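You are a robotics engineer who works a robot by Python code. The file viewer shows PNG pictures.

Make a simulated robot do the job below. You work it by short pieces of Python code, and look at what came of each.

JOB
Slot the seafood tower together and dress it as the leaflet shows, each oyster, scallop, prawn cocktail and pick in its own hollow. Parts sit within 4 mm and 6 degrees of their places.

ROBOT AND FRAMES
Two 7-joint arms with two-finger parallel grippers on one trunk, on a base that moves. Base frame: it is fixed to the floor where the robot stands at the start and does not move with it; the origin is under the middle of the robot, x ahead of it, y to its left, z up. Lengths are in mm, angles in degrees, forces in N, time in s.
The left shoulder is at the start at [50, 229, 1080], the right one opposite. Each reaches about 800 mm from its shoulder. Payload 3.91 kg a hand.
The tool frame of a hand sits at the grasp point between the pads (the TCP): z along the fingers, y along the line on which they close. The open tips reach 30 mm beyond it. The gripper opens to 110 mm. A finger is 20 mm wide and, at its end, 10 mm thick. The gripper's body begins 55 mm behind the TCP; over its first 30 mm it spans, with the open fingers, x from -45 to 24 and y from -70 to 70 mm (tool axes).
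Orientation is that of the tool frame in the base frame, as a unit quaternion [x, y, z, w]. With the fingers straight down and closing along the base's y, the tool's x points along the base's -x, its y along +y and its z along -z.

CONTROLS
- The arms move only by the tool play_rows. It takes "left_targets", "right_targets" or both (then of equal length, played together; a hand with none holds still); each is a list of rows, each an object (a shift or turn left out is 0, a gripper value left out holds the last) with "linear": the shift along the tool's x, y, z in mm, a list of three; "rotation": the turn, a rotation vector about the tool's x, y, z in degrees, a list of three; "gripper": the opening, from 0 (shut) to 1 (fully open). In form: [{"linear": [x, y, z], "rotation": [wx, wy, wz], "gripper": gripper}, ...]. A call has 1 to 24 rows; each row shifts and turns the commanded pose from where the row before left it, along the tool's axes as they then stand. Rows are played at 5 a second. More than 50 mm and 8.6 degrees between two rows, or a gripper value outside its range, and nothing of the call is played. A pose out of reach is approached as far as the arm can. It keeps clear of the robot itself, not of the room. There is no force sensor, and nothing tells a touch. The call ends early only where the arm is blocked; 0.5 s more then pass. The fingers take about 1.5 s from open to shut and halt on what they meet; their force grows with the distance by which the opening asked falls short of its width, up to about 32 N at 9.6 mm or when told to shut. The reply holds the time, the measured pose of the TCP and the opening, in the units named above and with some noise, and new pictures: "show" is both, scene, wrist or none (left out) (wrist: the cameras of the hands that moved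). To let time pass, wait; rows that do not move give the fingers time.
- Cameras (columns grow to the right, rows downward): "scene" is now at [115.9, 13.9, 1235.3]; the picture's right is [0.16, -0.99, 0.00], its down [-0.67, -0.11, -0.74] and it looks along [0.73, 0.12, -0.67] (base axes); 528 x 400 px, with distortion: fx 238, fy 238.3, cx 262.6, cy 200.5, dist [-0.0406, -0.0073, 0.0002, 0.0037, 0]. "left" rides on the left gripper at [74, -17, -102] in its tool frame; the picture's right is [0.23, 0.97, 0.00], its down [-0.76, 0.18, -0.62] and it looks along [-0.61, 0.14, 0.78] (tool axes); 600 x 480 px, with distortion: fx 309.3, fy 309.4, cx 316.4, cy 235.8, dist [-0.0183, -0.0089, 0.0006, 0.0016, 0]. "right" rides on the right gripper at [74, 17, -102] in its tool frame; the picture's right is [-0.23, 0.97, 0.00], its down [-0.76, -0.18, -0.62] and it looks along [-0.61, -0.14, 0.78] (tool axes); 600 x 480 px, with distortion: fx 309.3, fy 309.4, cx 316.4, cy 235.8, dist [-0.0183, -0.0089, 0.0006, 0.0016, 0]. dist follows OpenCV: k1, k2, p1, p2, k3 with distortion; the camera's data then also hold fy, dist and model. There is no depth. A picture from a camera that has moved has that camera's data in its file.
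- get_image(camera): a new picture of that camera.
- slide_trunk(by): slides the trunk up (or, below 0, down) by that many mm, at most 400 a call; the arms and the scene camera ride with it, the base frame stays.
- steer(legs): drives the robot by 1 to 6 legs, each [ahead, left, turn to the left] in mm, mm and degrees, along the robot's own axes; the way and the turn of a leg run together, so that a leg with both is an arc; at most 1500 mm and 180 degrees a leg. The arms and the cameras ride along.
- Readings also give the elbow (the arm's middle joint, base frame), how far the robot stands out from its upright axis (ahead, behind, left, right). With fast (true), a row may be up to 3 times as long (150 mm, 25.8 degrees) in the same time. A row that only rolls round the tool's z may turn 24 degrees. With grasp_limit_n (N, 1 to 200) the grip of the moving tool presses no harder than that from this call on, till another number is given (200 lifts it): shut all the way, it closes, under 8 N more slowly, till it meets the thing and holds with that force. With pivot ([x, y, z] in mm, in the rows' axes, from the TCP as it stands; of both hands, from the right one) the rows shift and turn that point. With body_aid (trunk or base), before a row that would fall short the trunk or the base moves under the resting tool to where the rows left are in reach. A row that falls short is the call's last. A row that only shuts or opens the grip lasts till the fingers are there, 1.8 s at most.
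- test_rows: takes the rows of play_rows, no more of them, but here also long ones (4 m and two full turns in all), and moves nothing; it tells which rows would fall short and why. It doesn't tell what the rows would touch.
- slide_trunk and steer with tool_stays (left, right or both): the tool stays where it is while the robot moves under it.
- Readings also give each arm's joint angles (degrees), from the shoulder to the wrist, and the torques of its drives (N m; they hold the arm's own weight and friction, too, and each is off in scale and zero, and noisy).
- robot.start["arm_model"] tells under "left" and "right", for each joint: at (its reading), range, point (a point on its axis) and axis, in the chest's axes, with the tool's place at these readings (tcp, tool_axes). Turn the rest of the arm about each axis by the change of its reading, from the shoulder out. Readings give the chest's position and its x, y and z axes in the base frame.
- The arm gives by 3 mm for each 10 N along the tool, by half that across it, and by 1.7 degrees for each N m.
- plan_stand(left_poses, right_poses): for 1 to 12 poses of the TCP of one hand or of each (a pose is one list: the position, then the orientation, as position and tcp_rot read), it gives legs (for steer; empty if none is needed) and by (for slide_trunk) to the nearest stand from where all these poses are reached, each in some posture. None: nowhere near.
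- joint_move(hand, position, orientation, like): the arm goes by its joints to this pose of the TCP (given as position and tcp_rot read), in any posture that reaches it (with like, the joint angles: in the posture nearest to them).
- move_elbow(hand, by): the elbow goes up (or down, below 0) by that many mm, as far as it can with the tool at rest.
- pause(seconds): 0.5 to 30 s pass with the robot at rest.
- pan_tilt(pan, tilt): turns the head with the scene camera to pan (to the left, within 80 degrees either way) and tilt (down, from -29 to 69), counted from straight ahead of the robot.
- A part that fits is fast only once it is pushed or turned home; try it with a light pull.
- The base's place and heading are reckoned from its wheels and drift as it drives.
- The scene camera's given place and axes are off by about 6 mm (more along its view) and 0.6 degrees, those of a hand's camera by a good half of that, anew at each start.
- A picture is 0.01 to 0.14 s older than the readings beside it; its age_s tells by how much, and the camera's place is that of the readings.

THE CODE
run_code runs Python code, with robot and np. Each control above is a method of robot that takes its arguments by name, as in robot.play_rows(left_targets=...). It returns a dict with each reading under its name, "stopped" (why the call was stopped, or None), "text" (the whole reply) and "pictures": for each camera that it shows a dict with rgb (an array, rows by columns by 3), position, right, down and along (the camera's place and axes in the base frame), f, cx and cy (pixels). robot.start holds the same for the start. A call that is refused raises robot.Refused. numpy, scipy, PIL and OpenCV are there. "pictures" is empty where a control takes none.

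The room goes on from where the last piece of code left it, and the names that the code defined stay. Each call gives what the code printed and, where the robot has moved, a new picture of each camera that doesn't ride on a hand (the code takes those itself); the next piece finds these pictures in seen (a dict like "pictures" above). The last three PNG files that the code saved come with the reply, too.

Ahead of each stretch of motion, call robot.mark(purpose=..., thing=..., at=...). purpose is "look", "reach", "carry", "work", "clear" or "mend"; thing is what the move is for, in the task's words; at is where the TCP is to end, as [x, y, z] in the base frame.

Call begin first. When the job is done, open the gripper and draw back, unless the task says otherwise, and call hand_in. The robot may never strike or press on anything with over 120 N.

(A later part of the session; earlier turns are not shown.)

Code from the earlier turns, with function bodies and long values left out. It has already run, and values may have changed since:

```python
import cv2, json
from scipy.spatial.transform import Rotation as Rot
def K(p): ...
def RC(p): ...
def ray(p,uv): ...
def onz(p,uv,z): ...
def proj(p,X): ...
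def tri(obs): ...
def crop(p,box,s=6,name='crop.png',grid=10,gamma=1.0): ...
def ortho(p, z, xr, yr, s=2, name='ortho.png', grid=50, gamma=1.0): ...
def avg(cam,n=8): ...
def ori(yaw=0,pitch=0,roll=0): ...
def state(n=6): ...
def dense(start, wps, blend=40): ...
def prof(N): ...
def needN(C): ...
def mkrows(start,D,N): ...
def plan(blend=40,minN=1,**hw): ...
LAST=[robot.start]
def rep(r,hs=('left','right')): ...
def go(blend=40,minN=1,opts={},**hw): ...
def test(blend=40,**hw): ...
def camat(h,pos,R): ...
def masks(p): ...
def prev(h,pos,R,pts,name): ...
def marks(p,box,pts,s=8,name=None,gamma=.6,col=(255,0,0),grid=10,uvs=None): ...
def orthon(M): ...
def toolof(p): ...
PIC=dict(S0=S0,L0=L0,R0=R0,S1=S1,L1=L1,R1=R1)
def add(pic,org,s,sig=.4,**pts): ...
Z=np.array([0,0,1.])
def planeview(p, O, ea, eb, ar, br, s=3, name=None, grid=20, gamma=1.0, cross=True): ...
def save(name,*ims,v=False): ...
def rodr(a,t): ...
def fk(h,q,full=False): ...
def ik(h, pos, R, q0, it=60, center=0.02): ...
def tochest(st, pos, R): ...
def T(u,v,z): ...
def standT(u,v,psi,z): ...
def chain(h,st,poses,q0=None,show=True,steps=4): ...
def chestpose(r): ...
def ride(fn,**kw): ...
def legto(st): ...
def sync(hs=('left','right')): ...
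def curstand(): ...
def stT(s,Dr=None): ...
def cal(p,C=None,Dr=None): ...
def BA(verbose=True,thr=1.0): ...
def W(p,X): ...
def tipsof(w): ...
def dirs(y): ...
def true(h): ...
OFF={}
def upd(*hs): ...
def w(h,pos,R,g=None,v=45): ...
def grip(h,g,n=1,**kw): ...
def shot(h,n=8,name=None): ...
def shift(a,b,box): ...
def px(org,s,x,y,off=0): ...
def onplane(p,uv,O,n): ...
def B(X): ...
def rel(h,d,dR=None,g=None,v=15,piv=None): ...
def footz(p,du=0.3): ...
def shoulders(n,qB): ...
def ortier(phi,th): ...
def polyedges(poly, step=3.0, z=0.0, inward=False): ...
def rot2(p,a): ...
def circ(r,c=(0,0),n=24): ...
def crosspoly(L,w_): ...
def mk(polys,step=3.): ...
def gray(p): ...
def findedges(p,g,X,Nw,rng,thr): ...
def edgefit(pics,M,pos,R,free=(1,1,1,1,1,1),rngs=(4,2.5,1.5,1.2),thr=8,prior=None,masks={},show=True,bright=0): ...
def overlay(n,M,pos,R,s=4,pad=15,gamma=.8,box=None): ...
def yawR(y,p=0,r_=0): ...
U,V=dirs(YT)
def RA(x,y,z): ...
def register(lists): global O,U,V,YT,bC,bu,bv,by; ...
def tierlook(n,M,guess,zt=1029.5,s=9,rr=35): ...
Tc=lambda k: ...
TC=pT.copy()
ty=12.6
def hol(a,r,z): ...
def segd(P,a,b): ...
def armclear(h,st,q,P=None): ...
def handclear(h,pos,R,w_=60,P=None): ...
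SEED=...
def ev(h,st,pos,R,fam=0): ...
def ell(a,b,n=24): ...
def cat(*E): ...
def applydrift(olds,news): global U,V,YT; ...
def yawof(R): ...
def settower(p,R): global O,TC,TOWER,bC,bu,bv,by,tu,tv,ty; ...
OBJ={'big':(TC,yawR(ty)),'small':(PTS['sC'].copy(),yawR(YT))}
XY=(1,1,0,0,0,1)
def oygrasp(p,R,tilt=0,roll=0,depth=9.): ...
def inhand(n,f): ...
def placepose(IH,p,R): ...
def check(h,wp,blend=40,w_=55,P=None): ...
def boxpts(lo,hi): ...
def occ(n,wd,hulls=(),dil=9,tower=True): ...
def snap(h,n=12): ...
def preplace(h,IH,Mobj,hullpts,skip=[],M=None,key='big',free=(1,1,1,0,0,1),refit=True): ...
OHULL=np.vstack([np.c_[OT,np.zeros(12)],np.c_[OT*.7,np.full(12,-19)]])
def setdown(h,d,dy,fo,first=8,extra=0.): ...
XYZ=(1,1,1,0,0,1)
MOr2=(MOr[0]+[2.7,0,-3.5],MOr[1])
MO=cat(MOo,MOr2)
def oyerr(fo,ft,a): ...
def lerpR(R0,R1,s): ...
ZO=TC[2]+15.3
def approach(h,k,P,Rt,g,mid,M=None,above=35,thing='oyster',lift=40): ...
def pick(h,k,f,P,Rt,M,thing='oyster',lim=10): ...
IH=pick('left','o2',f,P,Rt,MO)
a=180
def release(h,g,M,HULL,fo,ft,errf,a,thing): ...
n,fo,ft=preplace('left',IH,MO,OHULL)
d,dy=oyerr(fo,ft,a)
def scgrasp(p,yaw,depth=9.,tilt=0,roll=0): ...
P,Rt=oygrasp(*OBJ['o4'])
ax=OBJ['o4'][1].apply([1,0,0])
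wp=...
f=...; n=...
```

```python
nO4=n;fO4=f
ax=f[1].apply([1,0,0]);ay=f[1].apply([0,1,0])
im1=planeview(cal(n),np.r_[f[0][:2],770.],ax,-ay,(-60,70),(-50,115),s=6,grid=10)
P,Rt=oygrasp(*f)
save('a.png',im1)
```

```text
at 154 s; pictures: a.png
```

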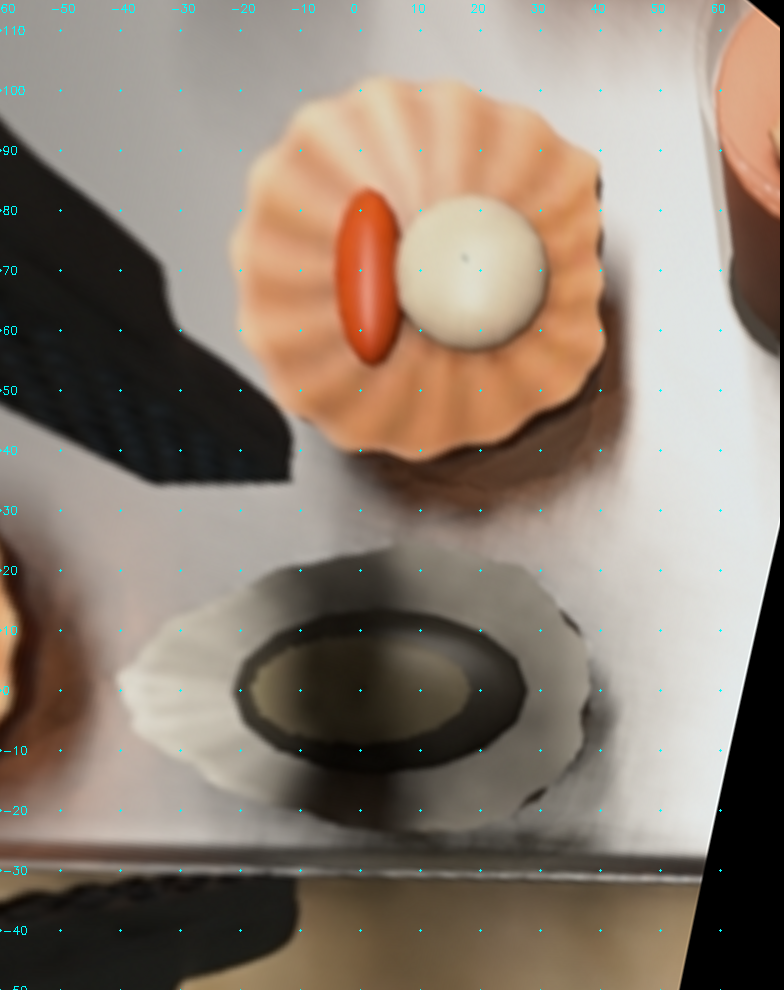

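```python
robot.mark(purpose='reach',thing='oyster',at=P.tolist())
OFF['left']=(np.array([1.5,6.5,-4.1]),OFF['left'][1])
go(blend=10,left=[w('left',P-ax*12+Z*6,Rt,None,v=14),w('left',P,Rt,None,v=8)]);upd('left');print(P)
grip('left',0,grasp_limit_n=10)
n=snap('left');wd=LAST[0]['left_gripper_width'];f=edgefit([n],MO,*f,free=XY,rngs=(6,4,3,2),thr=4,masks={0:occ(n,wd,dil=3,tower=False)})
IH=inhand(n,f);print('IH',IH[0],IH[1].as_euler('ZYX',degrees=True));save('a.png',overlay(n,MO,*f,2,box=(0,0,600,330),gamma=1))
a=0;Pp,Rp=placepose(IH,hol(a,106.55,ZO),yawR(ty+a));print(Pp)
t0,R0_=true('left');OFF['left']=(np.array([0,5.,-4.]),OFF['left'][1])
wp=[rel('left',[0,0,80],v=35),w('left',[690,280,895],lerpR(R0_,Rp,.3)),w('left',[810,10,900],Rp),w('left',Pp+[0,15,45],Rp),w('left',Pp+Z*16,Rp,v=22)]
print(check('left',wp,w_=45))
# clearance to leaflet
LEAF=np.array([T(u,v,z) for v in range(-410,11,10) for u,z in zip(np.linspace(895,1045,28),np.linspace(750,1016,28))])
print([round(handclear('left',p,R,45,LEAF)) for p,R,g in plan(40,left=wp)[0]['left'][1]])
```

```text
left t 155.0 pos [641.0, 390.1, 791.4] err [-0.31  3.88 -3.7 ] rot err [-0.04  0.15 -0.16] w 52.3 
   q [41.0, 100.0, -88.0, 112.0, 77.8, -44.3, -131.6] elb [475.1, 511.7, 1200.4] tq [3.39, 7.14, 4.69, 0.02, -0.18, 0.09, -0.14]
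left true [643.   391.01 793.42] off [ 1.68  4.79 -1.68] [-0.11  0.42 -0.3 ]
[642.81 392.72 791.  ]
left t 156.2 pos [641.5, 391.0, 792.1] err [ 0.19  4.78 -3.  ] rot err [-0.13 -0.2  -0.16] w 44.7 
   q [40.9, 100.1, -88.0, 112.3, 77.1, -44.0, -130.9] elb [475.1, 511.7, 1200.4] tq [2.37, 8.33, 4.08, -0.11, 0.01, -0.01, -0.16]
fit [633.3  389.39 771.5 ] ypr [7.61 0.   0.  ] n [54] rms 1.2 bias [1.32]
IH [-10.17   0.04  21.56] [ -1.09  -0.03 180.  ]
[ 822.12 -148.5   854.66]
hand [461. 463. 448. 409. 370. 330. 291. 253. 218. 185. 158. 138. 107.  81.  55.  48.  43.  36.] 
arm [465. 470. 462. 428. 392. 354. 317. 280. 243. 209. 177. 148. 119.  89.  65.  51.  43.  40.] 
margin 21.0 err 0.0 q [  75.   -2.  -73.   28.   67.  -85. -114.]
18 every row is in reach
True
[316, 322, 313, 282, 252, 223, 196, 175, 153, 138, 128, 119, 116, 118, 120, 118, 112, 109]
at 156 s; pictures: scene, a.png
```

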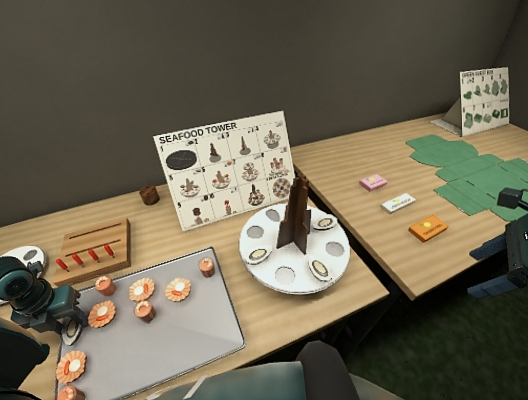

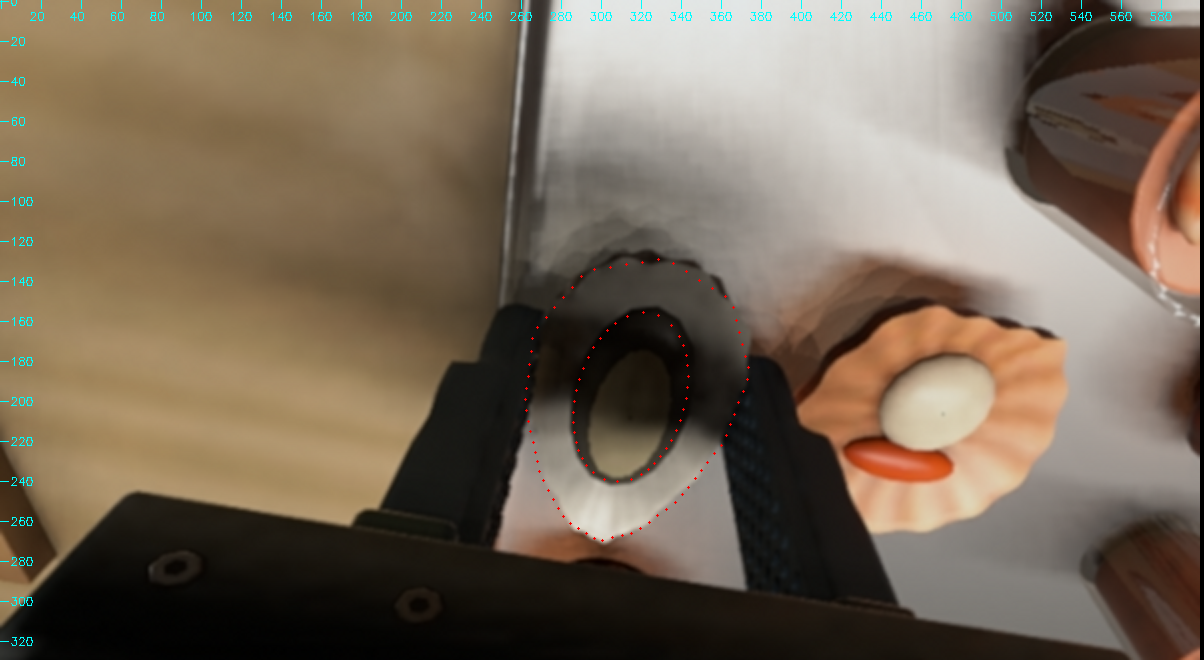

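```python
robot.mark(purpose='carry',thing='oyster',at=Pp.tolist())
go(left=wp);upd('left')
n,fo,ft=preplace('left',IH,MO,OHULL);d,dy=oyerr(fo,ft,a)
```

```text
left t 160.2 pos [820.7, -149.3, 869.3] err [-1.42  4.2  -5.36] rot err [-0.39 -0.16 -0.09] w 44.7 
   q [73.1, 0.4, -70.0, 32.5, 64.1, -85.5, -112.7] elb [634.5, 82.9, 1088.5] tq [18.02, -0.91, 3.14, 2.54, -0.13, -0.03, -0.1]
left true [ 820.25 -148.78  870.93] off [-1.87  4.73 -3.73] [-0.28  0.14 -0.01]
fit [ 810.53 -151.19  849.32] ypr [13.78 -0.23 -0.23] n [38] rms 1.64 bias [1.33]
slip [0.06 0.09 0.  ] -0.0
fit [ 704.09 -174.77  818.02] ypr [13.73  0.    0.  ] n [58] rms 0.51 bias [0.44]
to go [ -2.94   1.71 -16.31] yaw -0.05
at 160 s; pictures: scene, a.png
```

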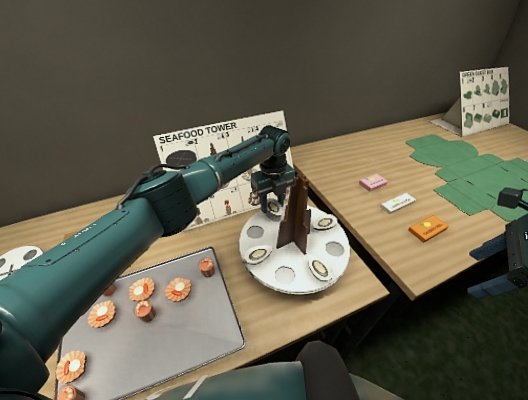

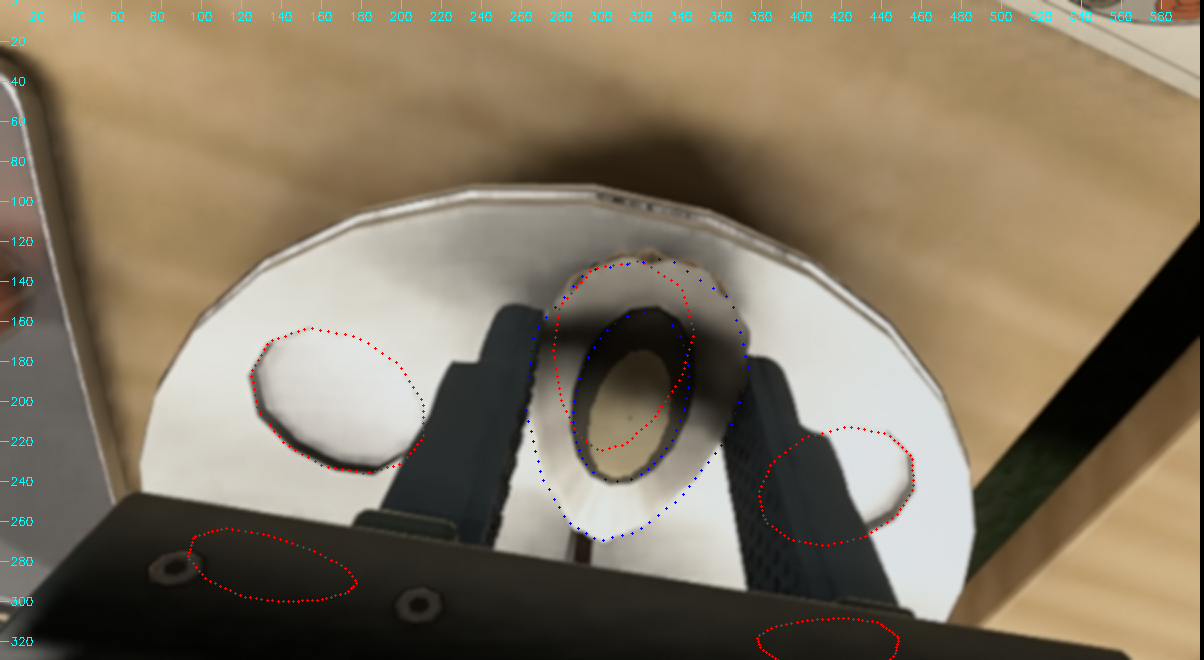

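```python
Ls=[k for k in PIC if k[0]=='L' and int(k[1:])>=58];print(Ls)
for k in Ls:
    t,R=toolof(PIC[k])
    if 840<t[2]<875 and t[1]<0:
        f0=(t+R.apply([-8,0,20]),R*Rot.from_euler('x',180,degrees=True))
        m_={0:occ(k,44.5,dil=3,tower=False)}
        fr_=edgefit([k],MOr2,*f0,free=XYZ,rngs=(8,6,4,3),thr=3,masks=m_,show=False,prior=[9,9,3,1,1,9])
        fx=edgefit([k],MOr2,*f0,free=XY,rngs=(8,6,4,3),thr=3,masks=m_,show=False)
        print(k,t.round(),inhand(k,fr_)[0],inhand(k,fx)[0],round(inhand(k,fx)[1].as_euler('ZYX',degrees=True)[0],1))
save('a.png',*[crop(cal(k),(250,110,390,280),4,None,20,.7) for k in (Ls[2],Ls[7],Ls[-1])])
```

```text
['L58', 'L59', 'L60', 'L61', 'L62', 'L63', 'L64', 'L65', 'L66', 'L67', 'L68', 'L69', 'L70']
L60 [682. -62. 869.] [-6.09  0.2  19.5 ] [-6.37  0.26 20.  ] 0.3
L61 [683. -66. 853.] [-6.11  0.2  19.53] [-6.37  0.26 20.  ] 0.3
L62 [683. -66. 853.] [-6.12  0.19 19.98] [-6.13  0.2  20.  ] 0.3
L65 [ 596. -201.  870.] [-7.82  0.27 19.91] [-7.88  0.28 20.  ] 0.6
L66 [ 602. -202.  853.] [-7.87  0.3  20.01] [-7.86  0.3  20.  ] 0.5
L67 [ 602. -201.  852.] [-6.24  0.85 19.99] [-6.25  0.86 20.01] 0.3
L70 [ 820. -149.  871.] [-8.62  0.17 20.04] [-8.6   0.17 20.  ] 0.2
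at 160 s; pictures: a.png
```

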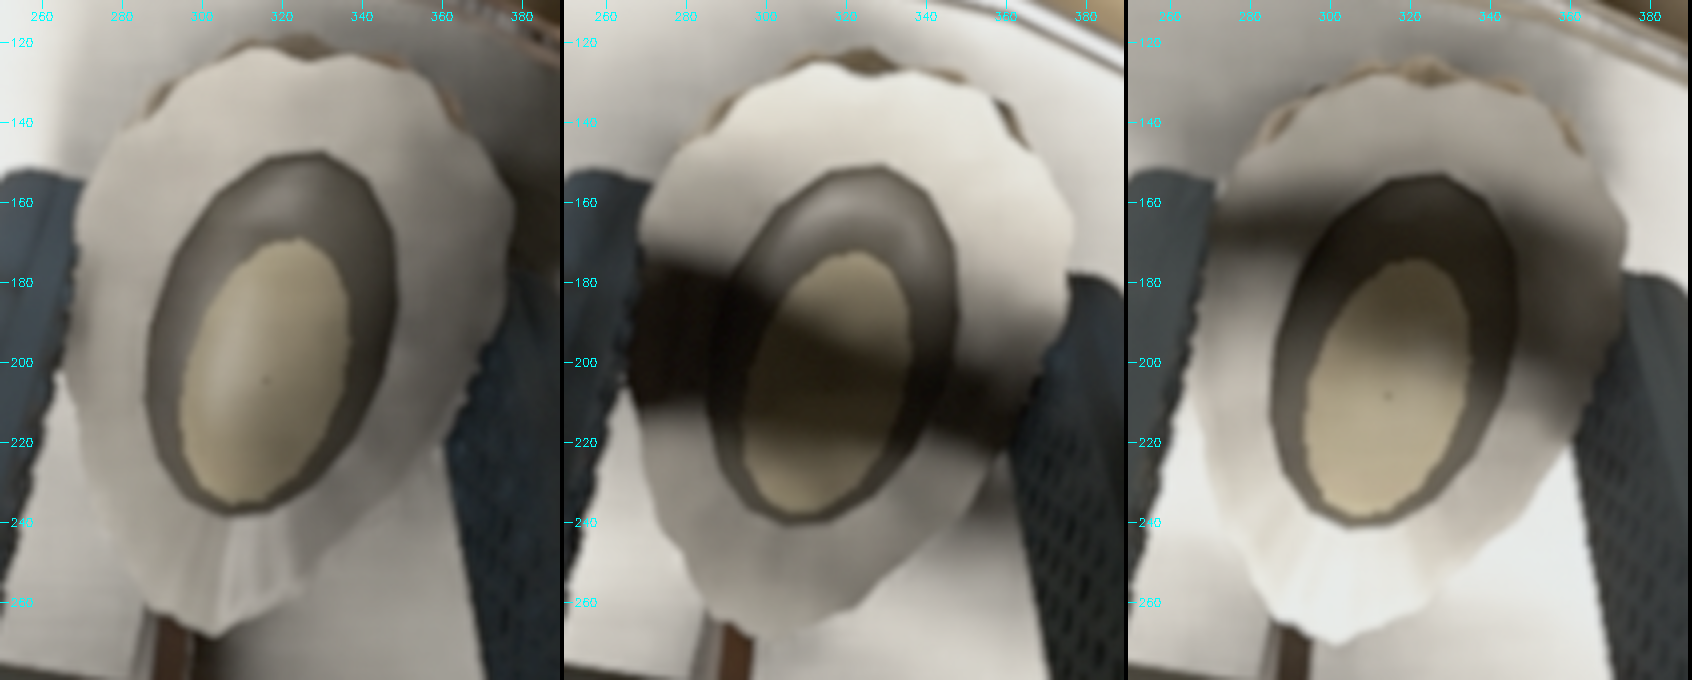

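```python
def lower2(h,IH,M,HULL,errf,a,d,dy,fo,left=6.,**kw):
    t,R=true(h)
    go(blend=3,**{h:[rel(h,[d[0],d[1],d[2]+left],Z*dy,v=8,piv=fo[0]-t)]});upd(h)
    n,fo,ft=preplace(h,IH,M,HULL,**kw);d,dy=errf(fo,ft,a);return n,fo,ft,d,dy
def seat(h,IH,M,HULL,errf,a,d,dy,fo,**kw):
    t,R=true(h)
    go(blend=1,**{h:[rel(h,[d[0],d[1],d[2]*.3],Z*dy,v=4,piv=fo[0]-t),rel(h,d,Z*dy,v=4,piv=fo[0]-t)]});upd(h)
    n,fo,ft=preplace(h,IH,M,HULL,**kw);d,dy=errf(fo,ft,a);return n,fo,ft,d,dy
IH=(np.array([-9.7,0.17,21.6]),Rot.from_euler('ZYX',[0.2,0,180],degrees=True))
n,fo,ft,d,dy=lower2('left',IH,MO,OHULL,oyerr,a,np.array([-3.6,1.6,-16.3]),0,fo,refit=False)
if np.linalg.norm(d[:2])<3:
    n,fo,ft,d,dy=seat('left',IH,MO,OHULL,oyerr,a,d,0,fo,refit=False)
    if np.linalg.norm(d[:2])<1.6 and abs(d[2])<2: OBJ['o4']=release('left',.56,MO,OHULL,fo,ft,oyerr,a,'oyster')
```

```text
left t 161.1 pos [819.4, -147.3, 859.8] err [ 0.88  4.6  -4.56] rot err [-0.39 -0.16 -0.09] w 44.7 
   q [72.0, 0.8, -70.2, 33.3, 63.6, -84.7, -112.3] elb [631.3, 88.9, 1080.7] tq [18.17, -1.14, 3.2, 2.46, -0.04, 0.05, -0.12]
left true [ 819.97 -145.54  860.98] off [ 1.45  6.37 -3.39] [-0.21 -0.05 -0.03]
fit [ 706.65 -173.23  817.95] ypr [13.9  0.   0. ] n [60] rms 0.51 bias [0.34]
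to go [-0.65  0.24 -6.35] yaw 1.42
left t 161.8 pos [819.8, -147.0, 851.8] err [ 1.93  4.66 -6.21] rot err [-0.39 -0.16 -0.09] w 44.7 
   q [71.5, 0.4, -70.2, 32.2, 63.4, -83.9, -112.8] elb [628.6, 86.5, 1082.2] tq [18.61, -1.87, 3.14, 2.4, -0.11, 0.03, -0.14]
left true [ 819.93 -145.76  853.97] off [ 2.07  5.91 -4.04] [-0.32 -0.02 -0.01]
fit [ 706.16 -173.83  816.9 ] ypr [13.79  0.    0.  ] n [59] rms 0.51 bias [0.53]
to go [-1.05 -0.3  -0.4 ] yaw 1.28
left t 162.5 pos [819.8, -147.5, 852.0] err [ 1.93  4.16 -6.01] rot err [ 0.32 -0.31 -0.08] w 61.4 
   q [71.7, -0.2, -70.4, 31.3, 63.2, -84.0, -112.9] elb [625.7, 83.2, 1080.9] tq [17.62, -1.18, 3.09, 2.57, -0.03, -0.06, -0.11]
fit [ 810.81 -147.43  832.3 ] ypr [11.45 -0.41 -0.3 ] n [42] rms 1.39 bias [1.55]
shift on release [0.13 0.71 0.  ]
to go [-1.18 -1.   -0.4 ] yaw 2.34
at 163 s; pictures: scene, a.png, b.png
```

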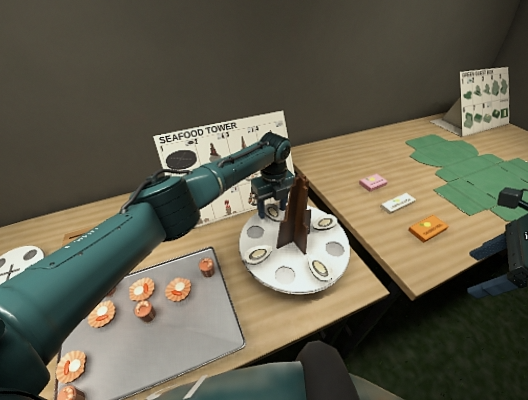

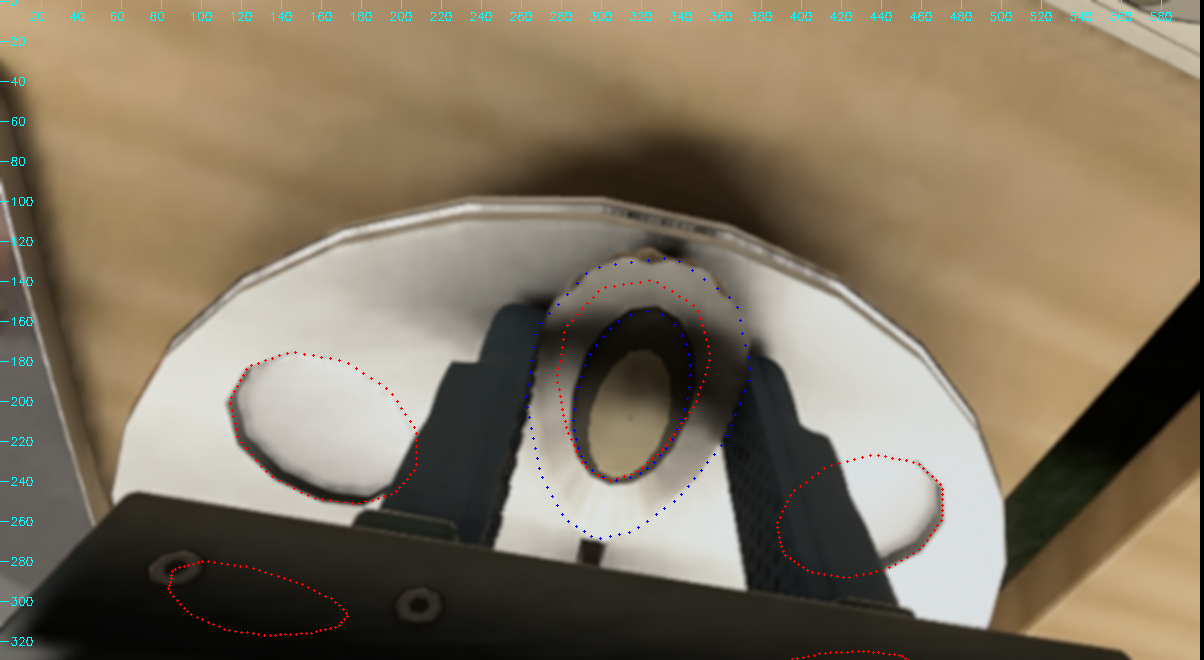

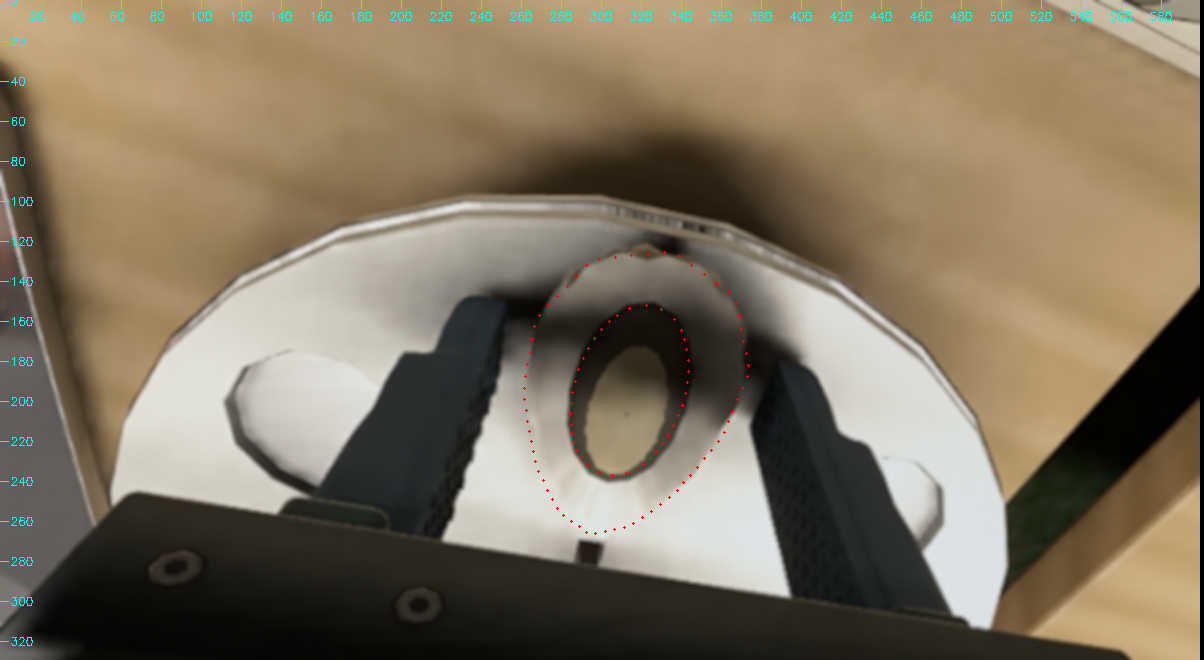

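```python
Lc=T(970,-200,883);sc=[]
up=(T(1045,0,1016)-T(895,0,750));up/=np.linalg.norm(up);nrm=np.cross(-V,up)
for k in PIC:
    p=cal(k);X=np.array([T(895,v,750)+up*s for v in(-60,-340) for s in(60,150)]);uv=proj(p,X);H,W_=p['rgb'].shape[:2]
    if (uv[:,0]>0).all() and (uv[:,0]<W_).all() and (uv[:,1]>0).all() and (uv[:,1]<H).all():
        sc.append((cv2.contourArea(cv2.convexHull(uv.astype(np.float32))),k))
sc.sort(reverse=True);print(sc[:10])
for i,(s_,k) in enumerate(sc[:2]): save('ab'[i]+'.png',planeview(cal(k),T(895,-200,750),-V,up,(-220,220),(-10,320),s=3.2,grid=0))
```

```text
[(13892.057655970391, 'R1'), (11844.592024955158, 'L30'), (11679.628395792912, 'L18'), (11567.354083140603, 'L31'), (11355.910815331852, 'L17'), (11144.056621496566, 'L16'), (8421.837167785037, 'L15'), (7923.139363346621, 'R13'), (7916.725463131792, 'R15'), (7913.086265522288, 'R14')]
at 163 s; pictures: a.png, b.png
```

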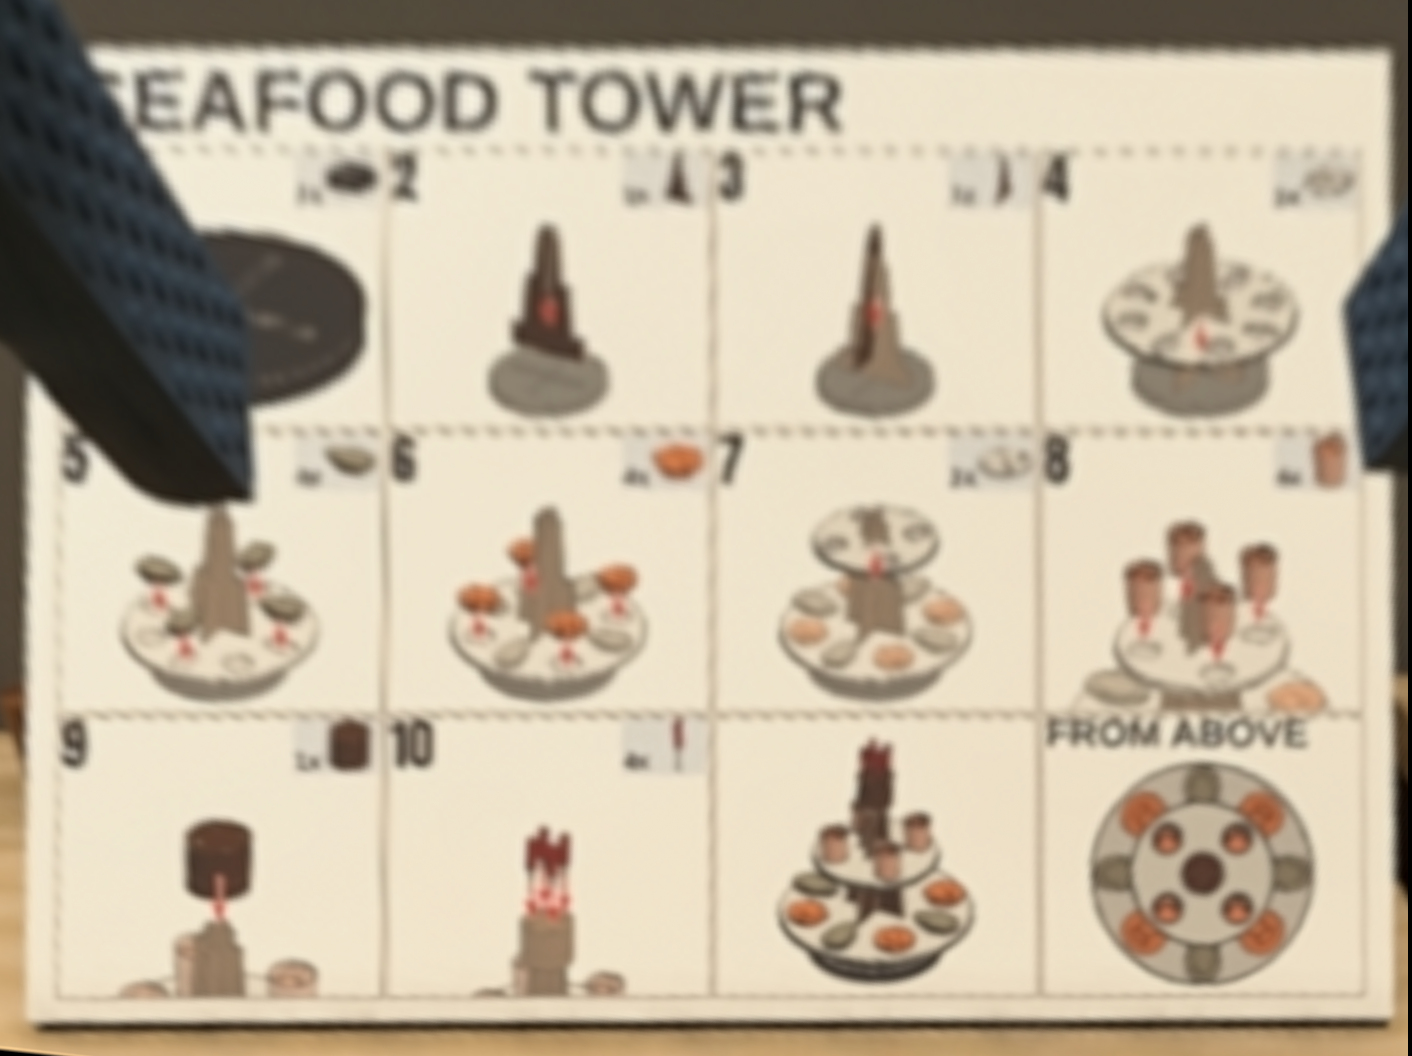

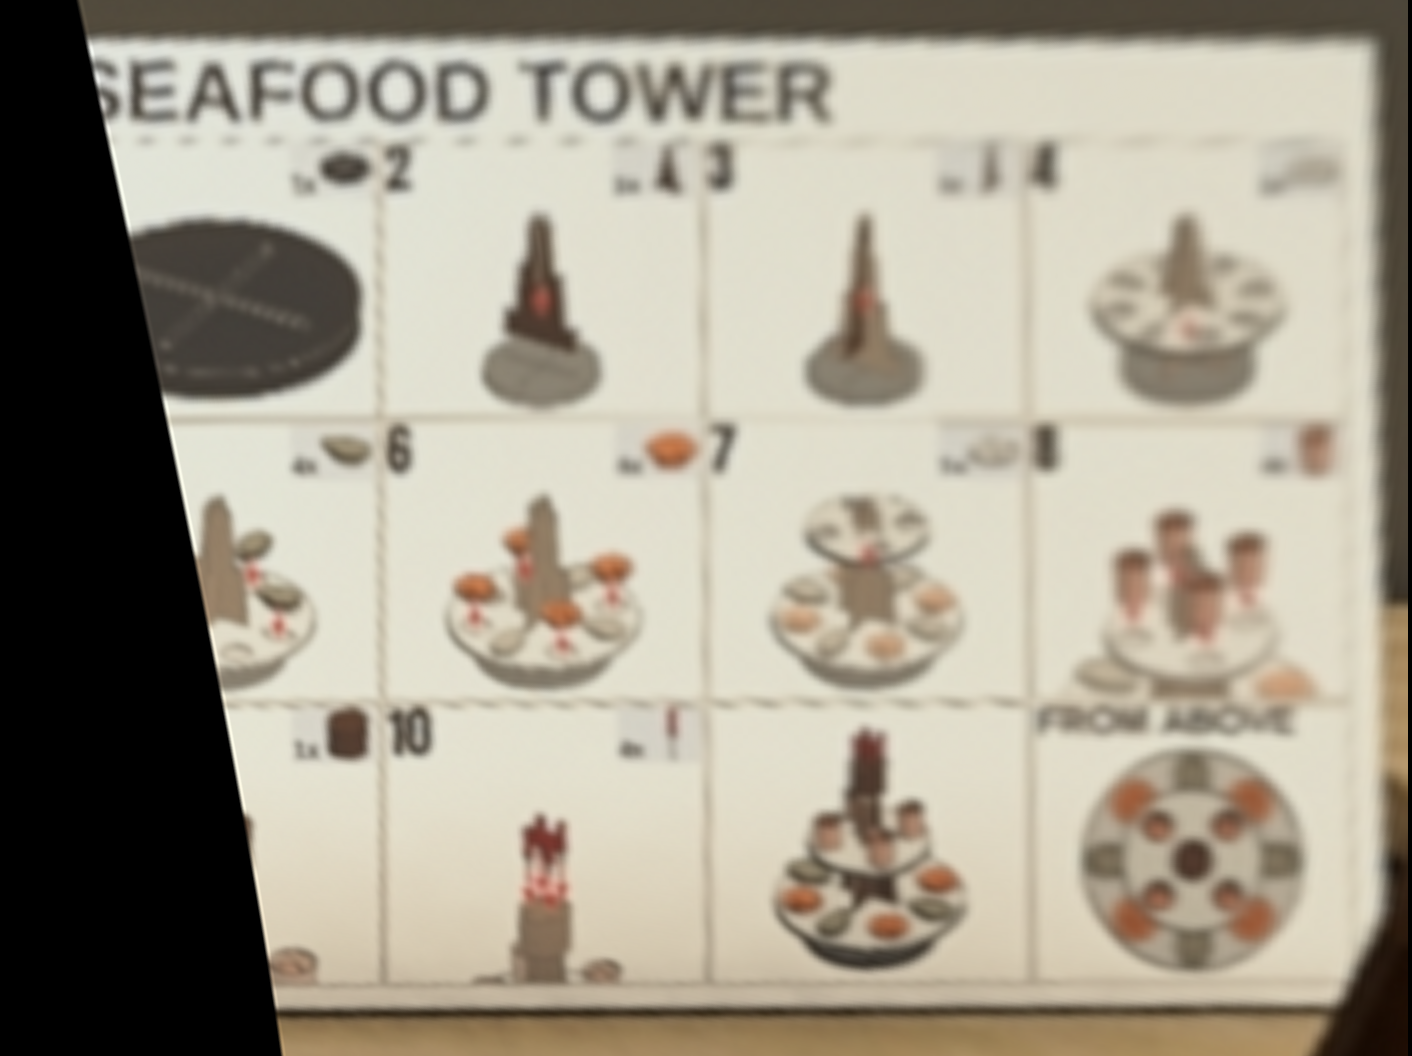

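```python
cen=T(895,-200,750)+(-V)*155+up*47
sc=[]
for k in PIC:
    p=cal(k);X=np.array([cen+V*a_+up*b_ for a_ in(-30,30) for b_ in(-30,30)]);uv=proj(p,X);H,W_=p['rgb'].shape[:2]
    if (uv[:,0]>0).all() and (uv[:,0]<W_).all() and (uv[:,1]>0).all() and (uv[:,1]<H).all():
        sc.append((round(cv2.contourArea(cv2.convexHull(uv.astype(np.float32)))),k))
sc.sort(reverse=True);print(sc[:12])
ims=[planeview(cal(k),cen,-V,up,(-45,45),(-45,45),s=5,grid=0) for s_,k in sc[:8]]
save('a.png',np.vstack([np.hstack(ims[:4]),np.hstack(ims[4:8])]))
```

```text
[(3316, 'R3'), (3277, 'R8'), (3274, 'R10'), (3271, 'R6'), (3265, 'R7'), (3264, 'R9'), (3097, 'L67'), (3074, 'L66'), (2847, 'L62'), (2847, 'L61'), (2830, 'R19'), (2820, 'R16')]
at 163 s; pictures: a.png
```

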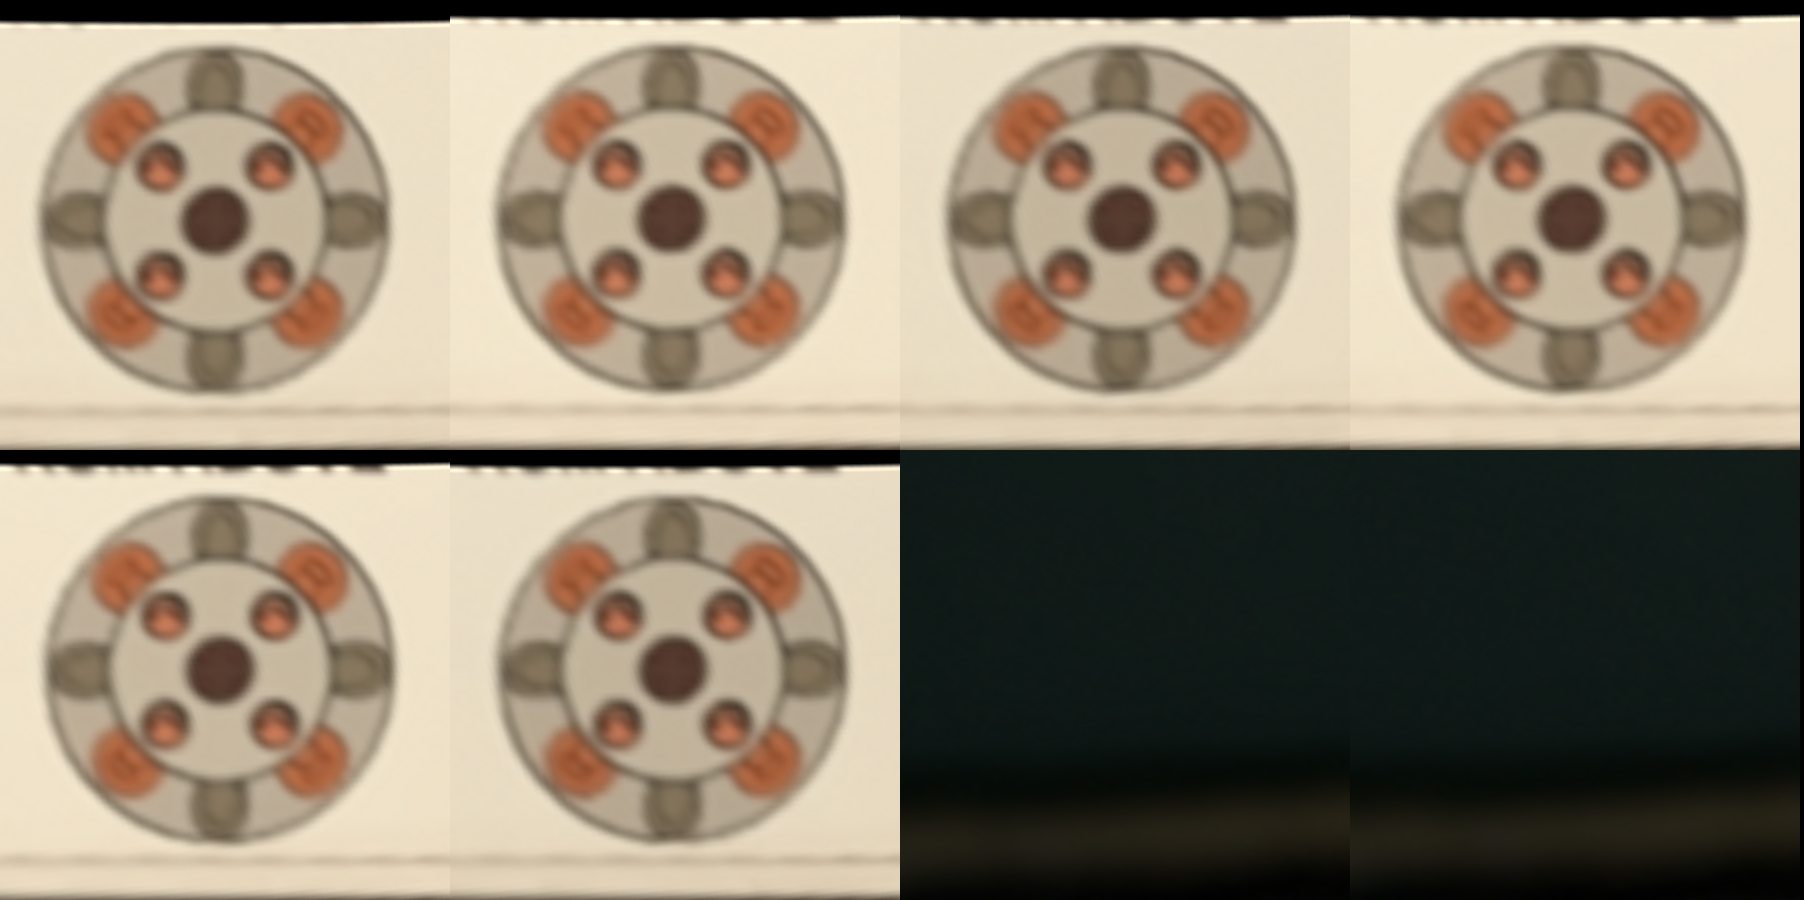

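```python
ks=['R3','R8','R10','R6','R7','R9']
ims=[planeview(cal(k),cen,-V,up,(-42,38),(-40,40),s=10,grid=0).astype(np.float32) for k in ks]
ref=ims[1].mean(2);acc=[]
for im in ims:
    Wm=np.eye(2,3,dtype=np.float32);cv2.findTransformECC(ref,im.mean(2),Wm,cv2.MOTION_AFFINE,(3,100,1e-6));acc.append(cv2.warpAffine(im,Wm,(800,800),flags=cv2.INTER_CUBIC+cv2.WARP_INVERSE_MAP))
m=np.mean(acc,0);sh=m+2.0*(m-cv2.GaussianBlur(m,(0,0),12))
g=sh[...,0];g=np.clip((g-115)/(195-115),0,1)*255
save('a.png',np.clip(sh,0,255).astype(np.uint8),np.dstack([g]*3).astype(np.uint8))
vs=[]
for k,pn in(('s1','L56'),('s2','L56'),('s3','L68'),('s4','L58')):
    vs.append(planeview(cal(pn),OBJ[k][0],[1,0,0],[0,1,0],(-42,42),(-42,42),s=5,grid=10))
save('b.png',*vs)
```

```text
at 163 s; pictures: a.png, b.png
```

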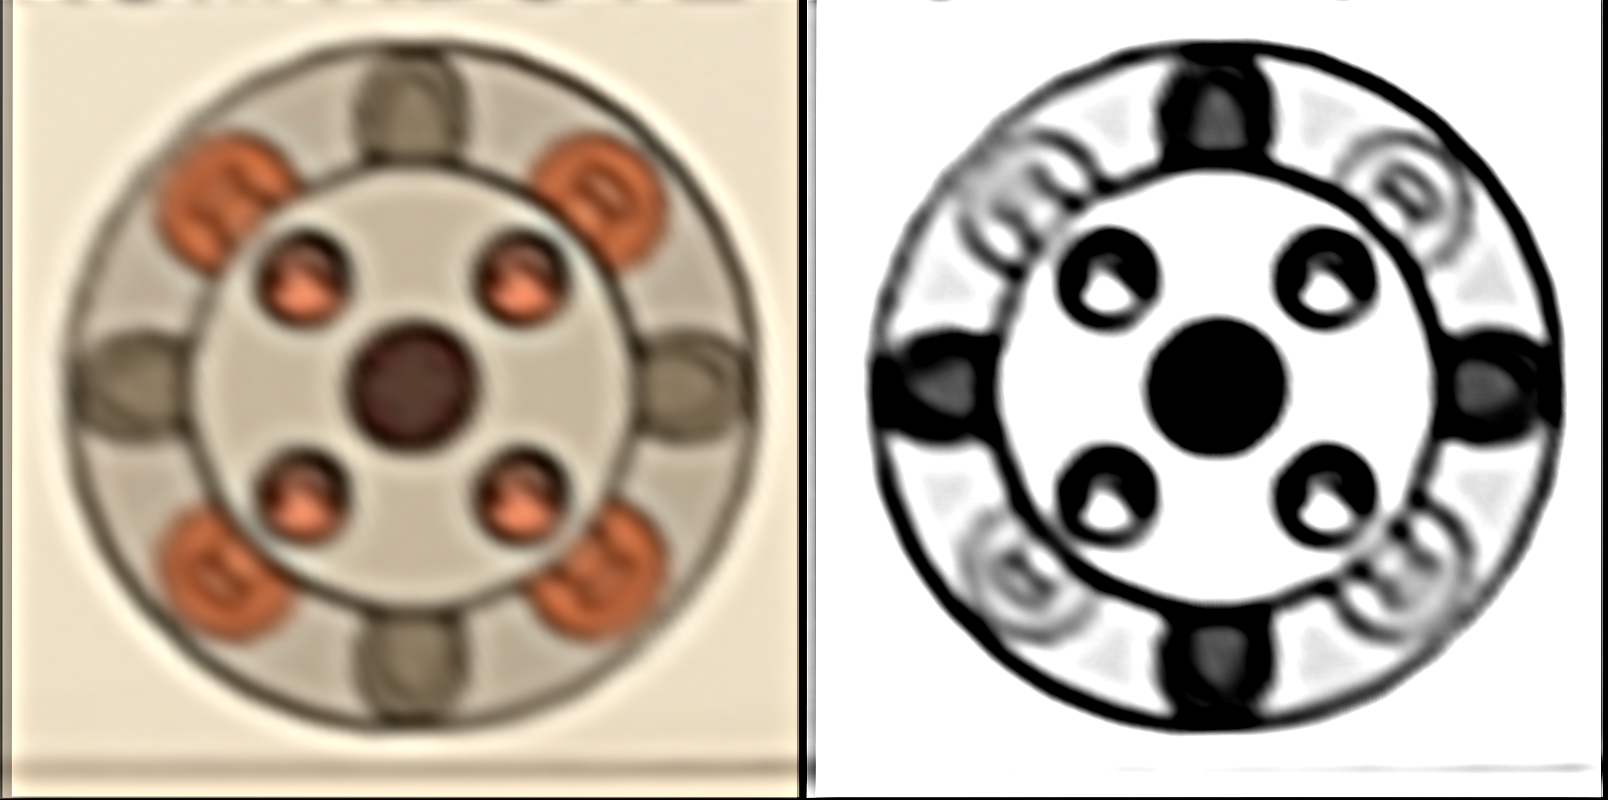

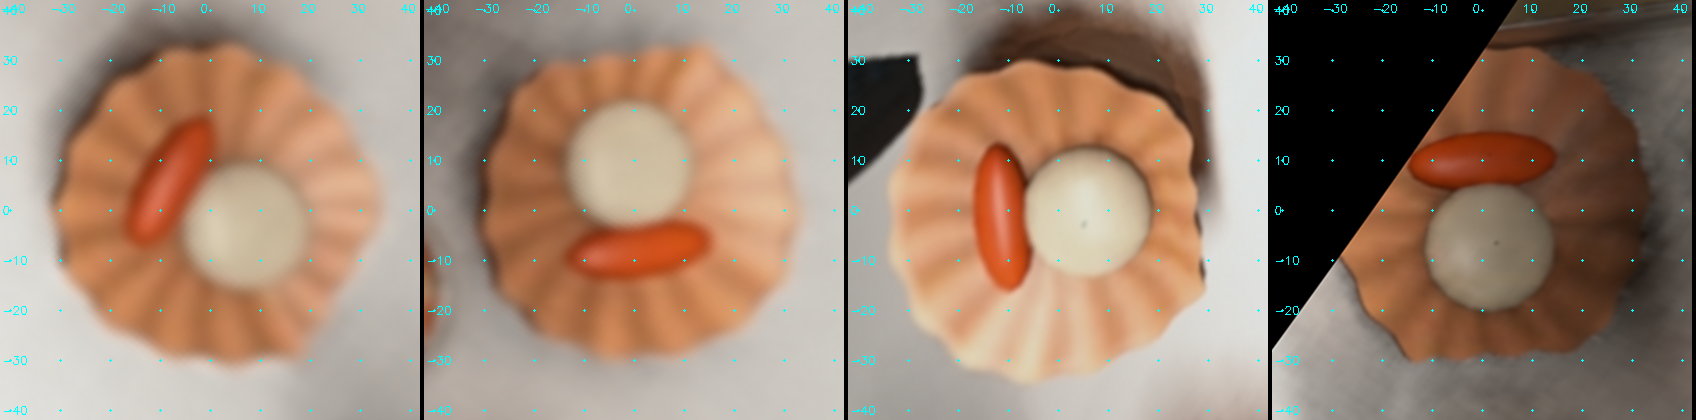

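```python
print([ (j['range']) for j in robot.start['arm_model']['left']['joints']] if 'joints' in robot.start['arm_model']['left'] else robot.start['arm_model']['left'].keys())
print(SEED)
# scallop model from s3's outline
def scal_outline(pn,c,z=769.):
    im=planeview(cal(pn),np.r_[c[:2],z],[1,0,0],[0,1,0],(-45,45),(-45,45),s=5,grid=0).astype(float)
    s_=(im[...,0]-im[...,2])/(im[...,0]+20);return im,s_
for k,yw in(('s1',150),('s2',279),('s3',186),('s4',92)): OBJ[k]=(OBJ[k][0],yawR(yw))
st=curstand();ZS=TC[2]+12.7
for h,k in(('right','s1'),('right','s2')):
    for yw in(-60,-30,0,30,60,90,120,150):
        P,Rt=scgrasp(OBJ[k][0],yw);print(h,k,yw,ev(h,st,P,Rt))
for yw in(-120,-90,-60,-30,0,30,60,90,120,150,180,210):
    P,Rt=scgrasp(hol(315,108.8,ZS),yw);print('right 315',yw,ev('right',st,P,Rt))
for a_ in(45,135,225):
  for dl in(-90,-40,0,40,90):
    P,Rt=scgrasp(hol(a_,108.8,ZS),ty+a_+180+dl);print('left',a_,dl,ev('left',st,P,Rt))
```

```text
dict_keys(['at', 'range', 'point', 'axis', 'slides', 'tcp', 'tool_axes'])
{'left': [array([ 90.,  50., -90.,  80.,  85., -85.,   0.])], 'right': [array([ 95.,  40., -90.,  80., -90.,  85., -60.]), array([ 95.,  40., -90.,  80.,  90., -85.,  60.])]}
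right s1 -60 e 233 m  1 q4  39 q7  -66 arm   71 hand  216
right s1 -30 e 234 m  1 q4  39 q7  -96 arm   71 hand  209
right s1 0 e 234 m  1 q4  39 q7 -126 arm   70 hand  212
right s1 30 e 235 m  1 q4  39 q7 -156 arm   69 hand  208
right s1 60 e 302 m  1 q4  40 q7 -171 arm   68 hand  197
right s1 90 e 502 m  1 q4  35 q7 -171 arm   41 hand  166
right s1 120 e 232 m  1 q4  39 q7  114 arm   72 hand  163
right s1 150 e 233 m  1 q4  39 q7   84 arm   71 hand  189
right s2 -60 e 547 m  1 q4  17 q7  -69 arm  -25 hand  306
right s2 -30 e 431 m  1 q4  32 q7  -91 arm   39 hand  298
right s2 0 e 431 m  1 q4  32 q7 -121 arm   39 hand  303
right s2 30 e 432 m  1 q4  32 q7 -151 arm   38 hand  298
right s2 60 e 464 m  1 q4  34 q7 -171 arm   45 hand  278
right s2 90 e 700 m  1 q4  25 q7 -171 arm    0 hand  253
right s2 120 e 548 m  1 q4  17 q7  111 arm  -25 hand  255
right s2 150 e 431 m  1 q4  32 q7   89 arm   40 hand  283
right 315 -120 e  35 m 13 q4  21 q7  -53 arm    3 hand   23
right 315 -90 e  34 m 13 q4  20 q7  -83 arm    2 hand   27
right 315 -60 e  35 m 13 q4  22 q7 -112 arm    3 hand   23
right 315 -30 e  34 m 13 q4  20 q7 -143 arm    2 hand   -9
right 315 0 e  72 m  7 q4  20 q7 -165 arm    2 hand   -5
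right 315 30 e  30 m  1 q4   3 q7  148 arm   -5 hand   28
right 315 60 e  35 m 13 q4  21 q7  127 arm    2 hand   23
right 315 90 e  34 m 13 q4  21 q7   97 arm    2 hand   27
right 315 120 e  34 m 13 q4  20 q7   67 arm    2 hand   30
right 315 150 e  38 m 14 q4  23 q7   39 arm    4 hand   32
right 315 180 e  34 m 13 q4  20 q7    7 arm    2 hand   28
right 315 210 e  34 m 13 q4  20 q7  -23 arm    2 hand   28
left 45 -90 e   0 m 35 q4  71 q7 -137 arm   32 hand   23
left 45 -40 e   0 m 36 q4  71 q7  -87 arm   32 hand   24
left 45 0 e   0 m 35 q4  71 q7  -48 arm   32 hand   32
left 45 40 e   0 m 35 q4  71 q7   -8 arm   32 hand   24
left 45 90 e   0 m 35 q4  71 q7   42 arm   32 hand   23
left 135 -90 e   0 m 34 q4  94 q7  -19 arm   27 hand   23
left 135 -40 e   0 m 33 q4  94 q7   31 arm   27 hand   24
left 135 0 e   0 m 33 q4  94 q7   71 arm   27 hand   32
left 135 40 e   0 m 31 q4  94 q7  110 arm   27 hand   24
left 135 90 e   0 m 13 q4  94 q7  159 arm   28 hand   23
left 225 -90 e   0 m  9 q4  41 q7   49 arm   18 hand   23
left 225 -40 e   0 m  9 q4  41 q7   99 arm   18 hand   24
left 225 0 e   0 m  9 q4  41 q7  139 arm   17 hand   32
left 225 40 e  46 m  1 q4  42 q7 -171 arm   19 hand   24
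left 225 90 e   0 m  9 q4  41 q7 -131 arm   18 hand   23
at 163 s; pictures: none, as the robot has not moved
```

```python
vs=[]
for k,aa,p0 in(('L60',90,[708.4,-175.9,816.9]),('L65',180,[709.9,-173.5,818.8])):
    R_=yawR(13.65+aa);vs.append(planeview(cal(k),np.array(p0),-R_.apply([0,1,0]),R_.apply([1,0,0]),(-150,150),(40,160),s=5,grid=10))
save('a.png',*vs,v=True)
c3=OBJ['s3'][0]+[-2.5,-1.5,0];R_=yawR(186)
save('b.png',planeview(cal('L68'),c3,R_.apply([1,0,0]),R_.apply([0,1,0]),(-40,40),(-40,40),s=9,grid=10),planeview(cal('L56'),OBJ['s1'][0]+[1,1.5,0],yawR(150).apply([1,0,0]),yawR(150).apply([0,1,0]),(-40,40),(-40,40),s=9,grid=10))
```

```text
at 163 s; pictures: a.png, b.png
```

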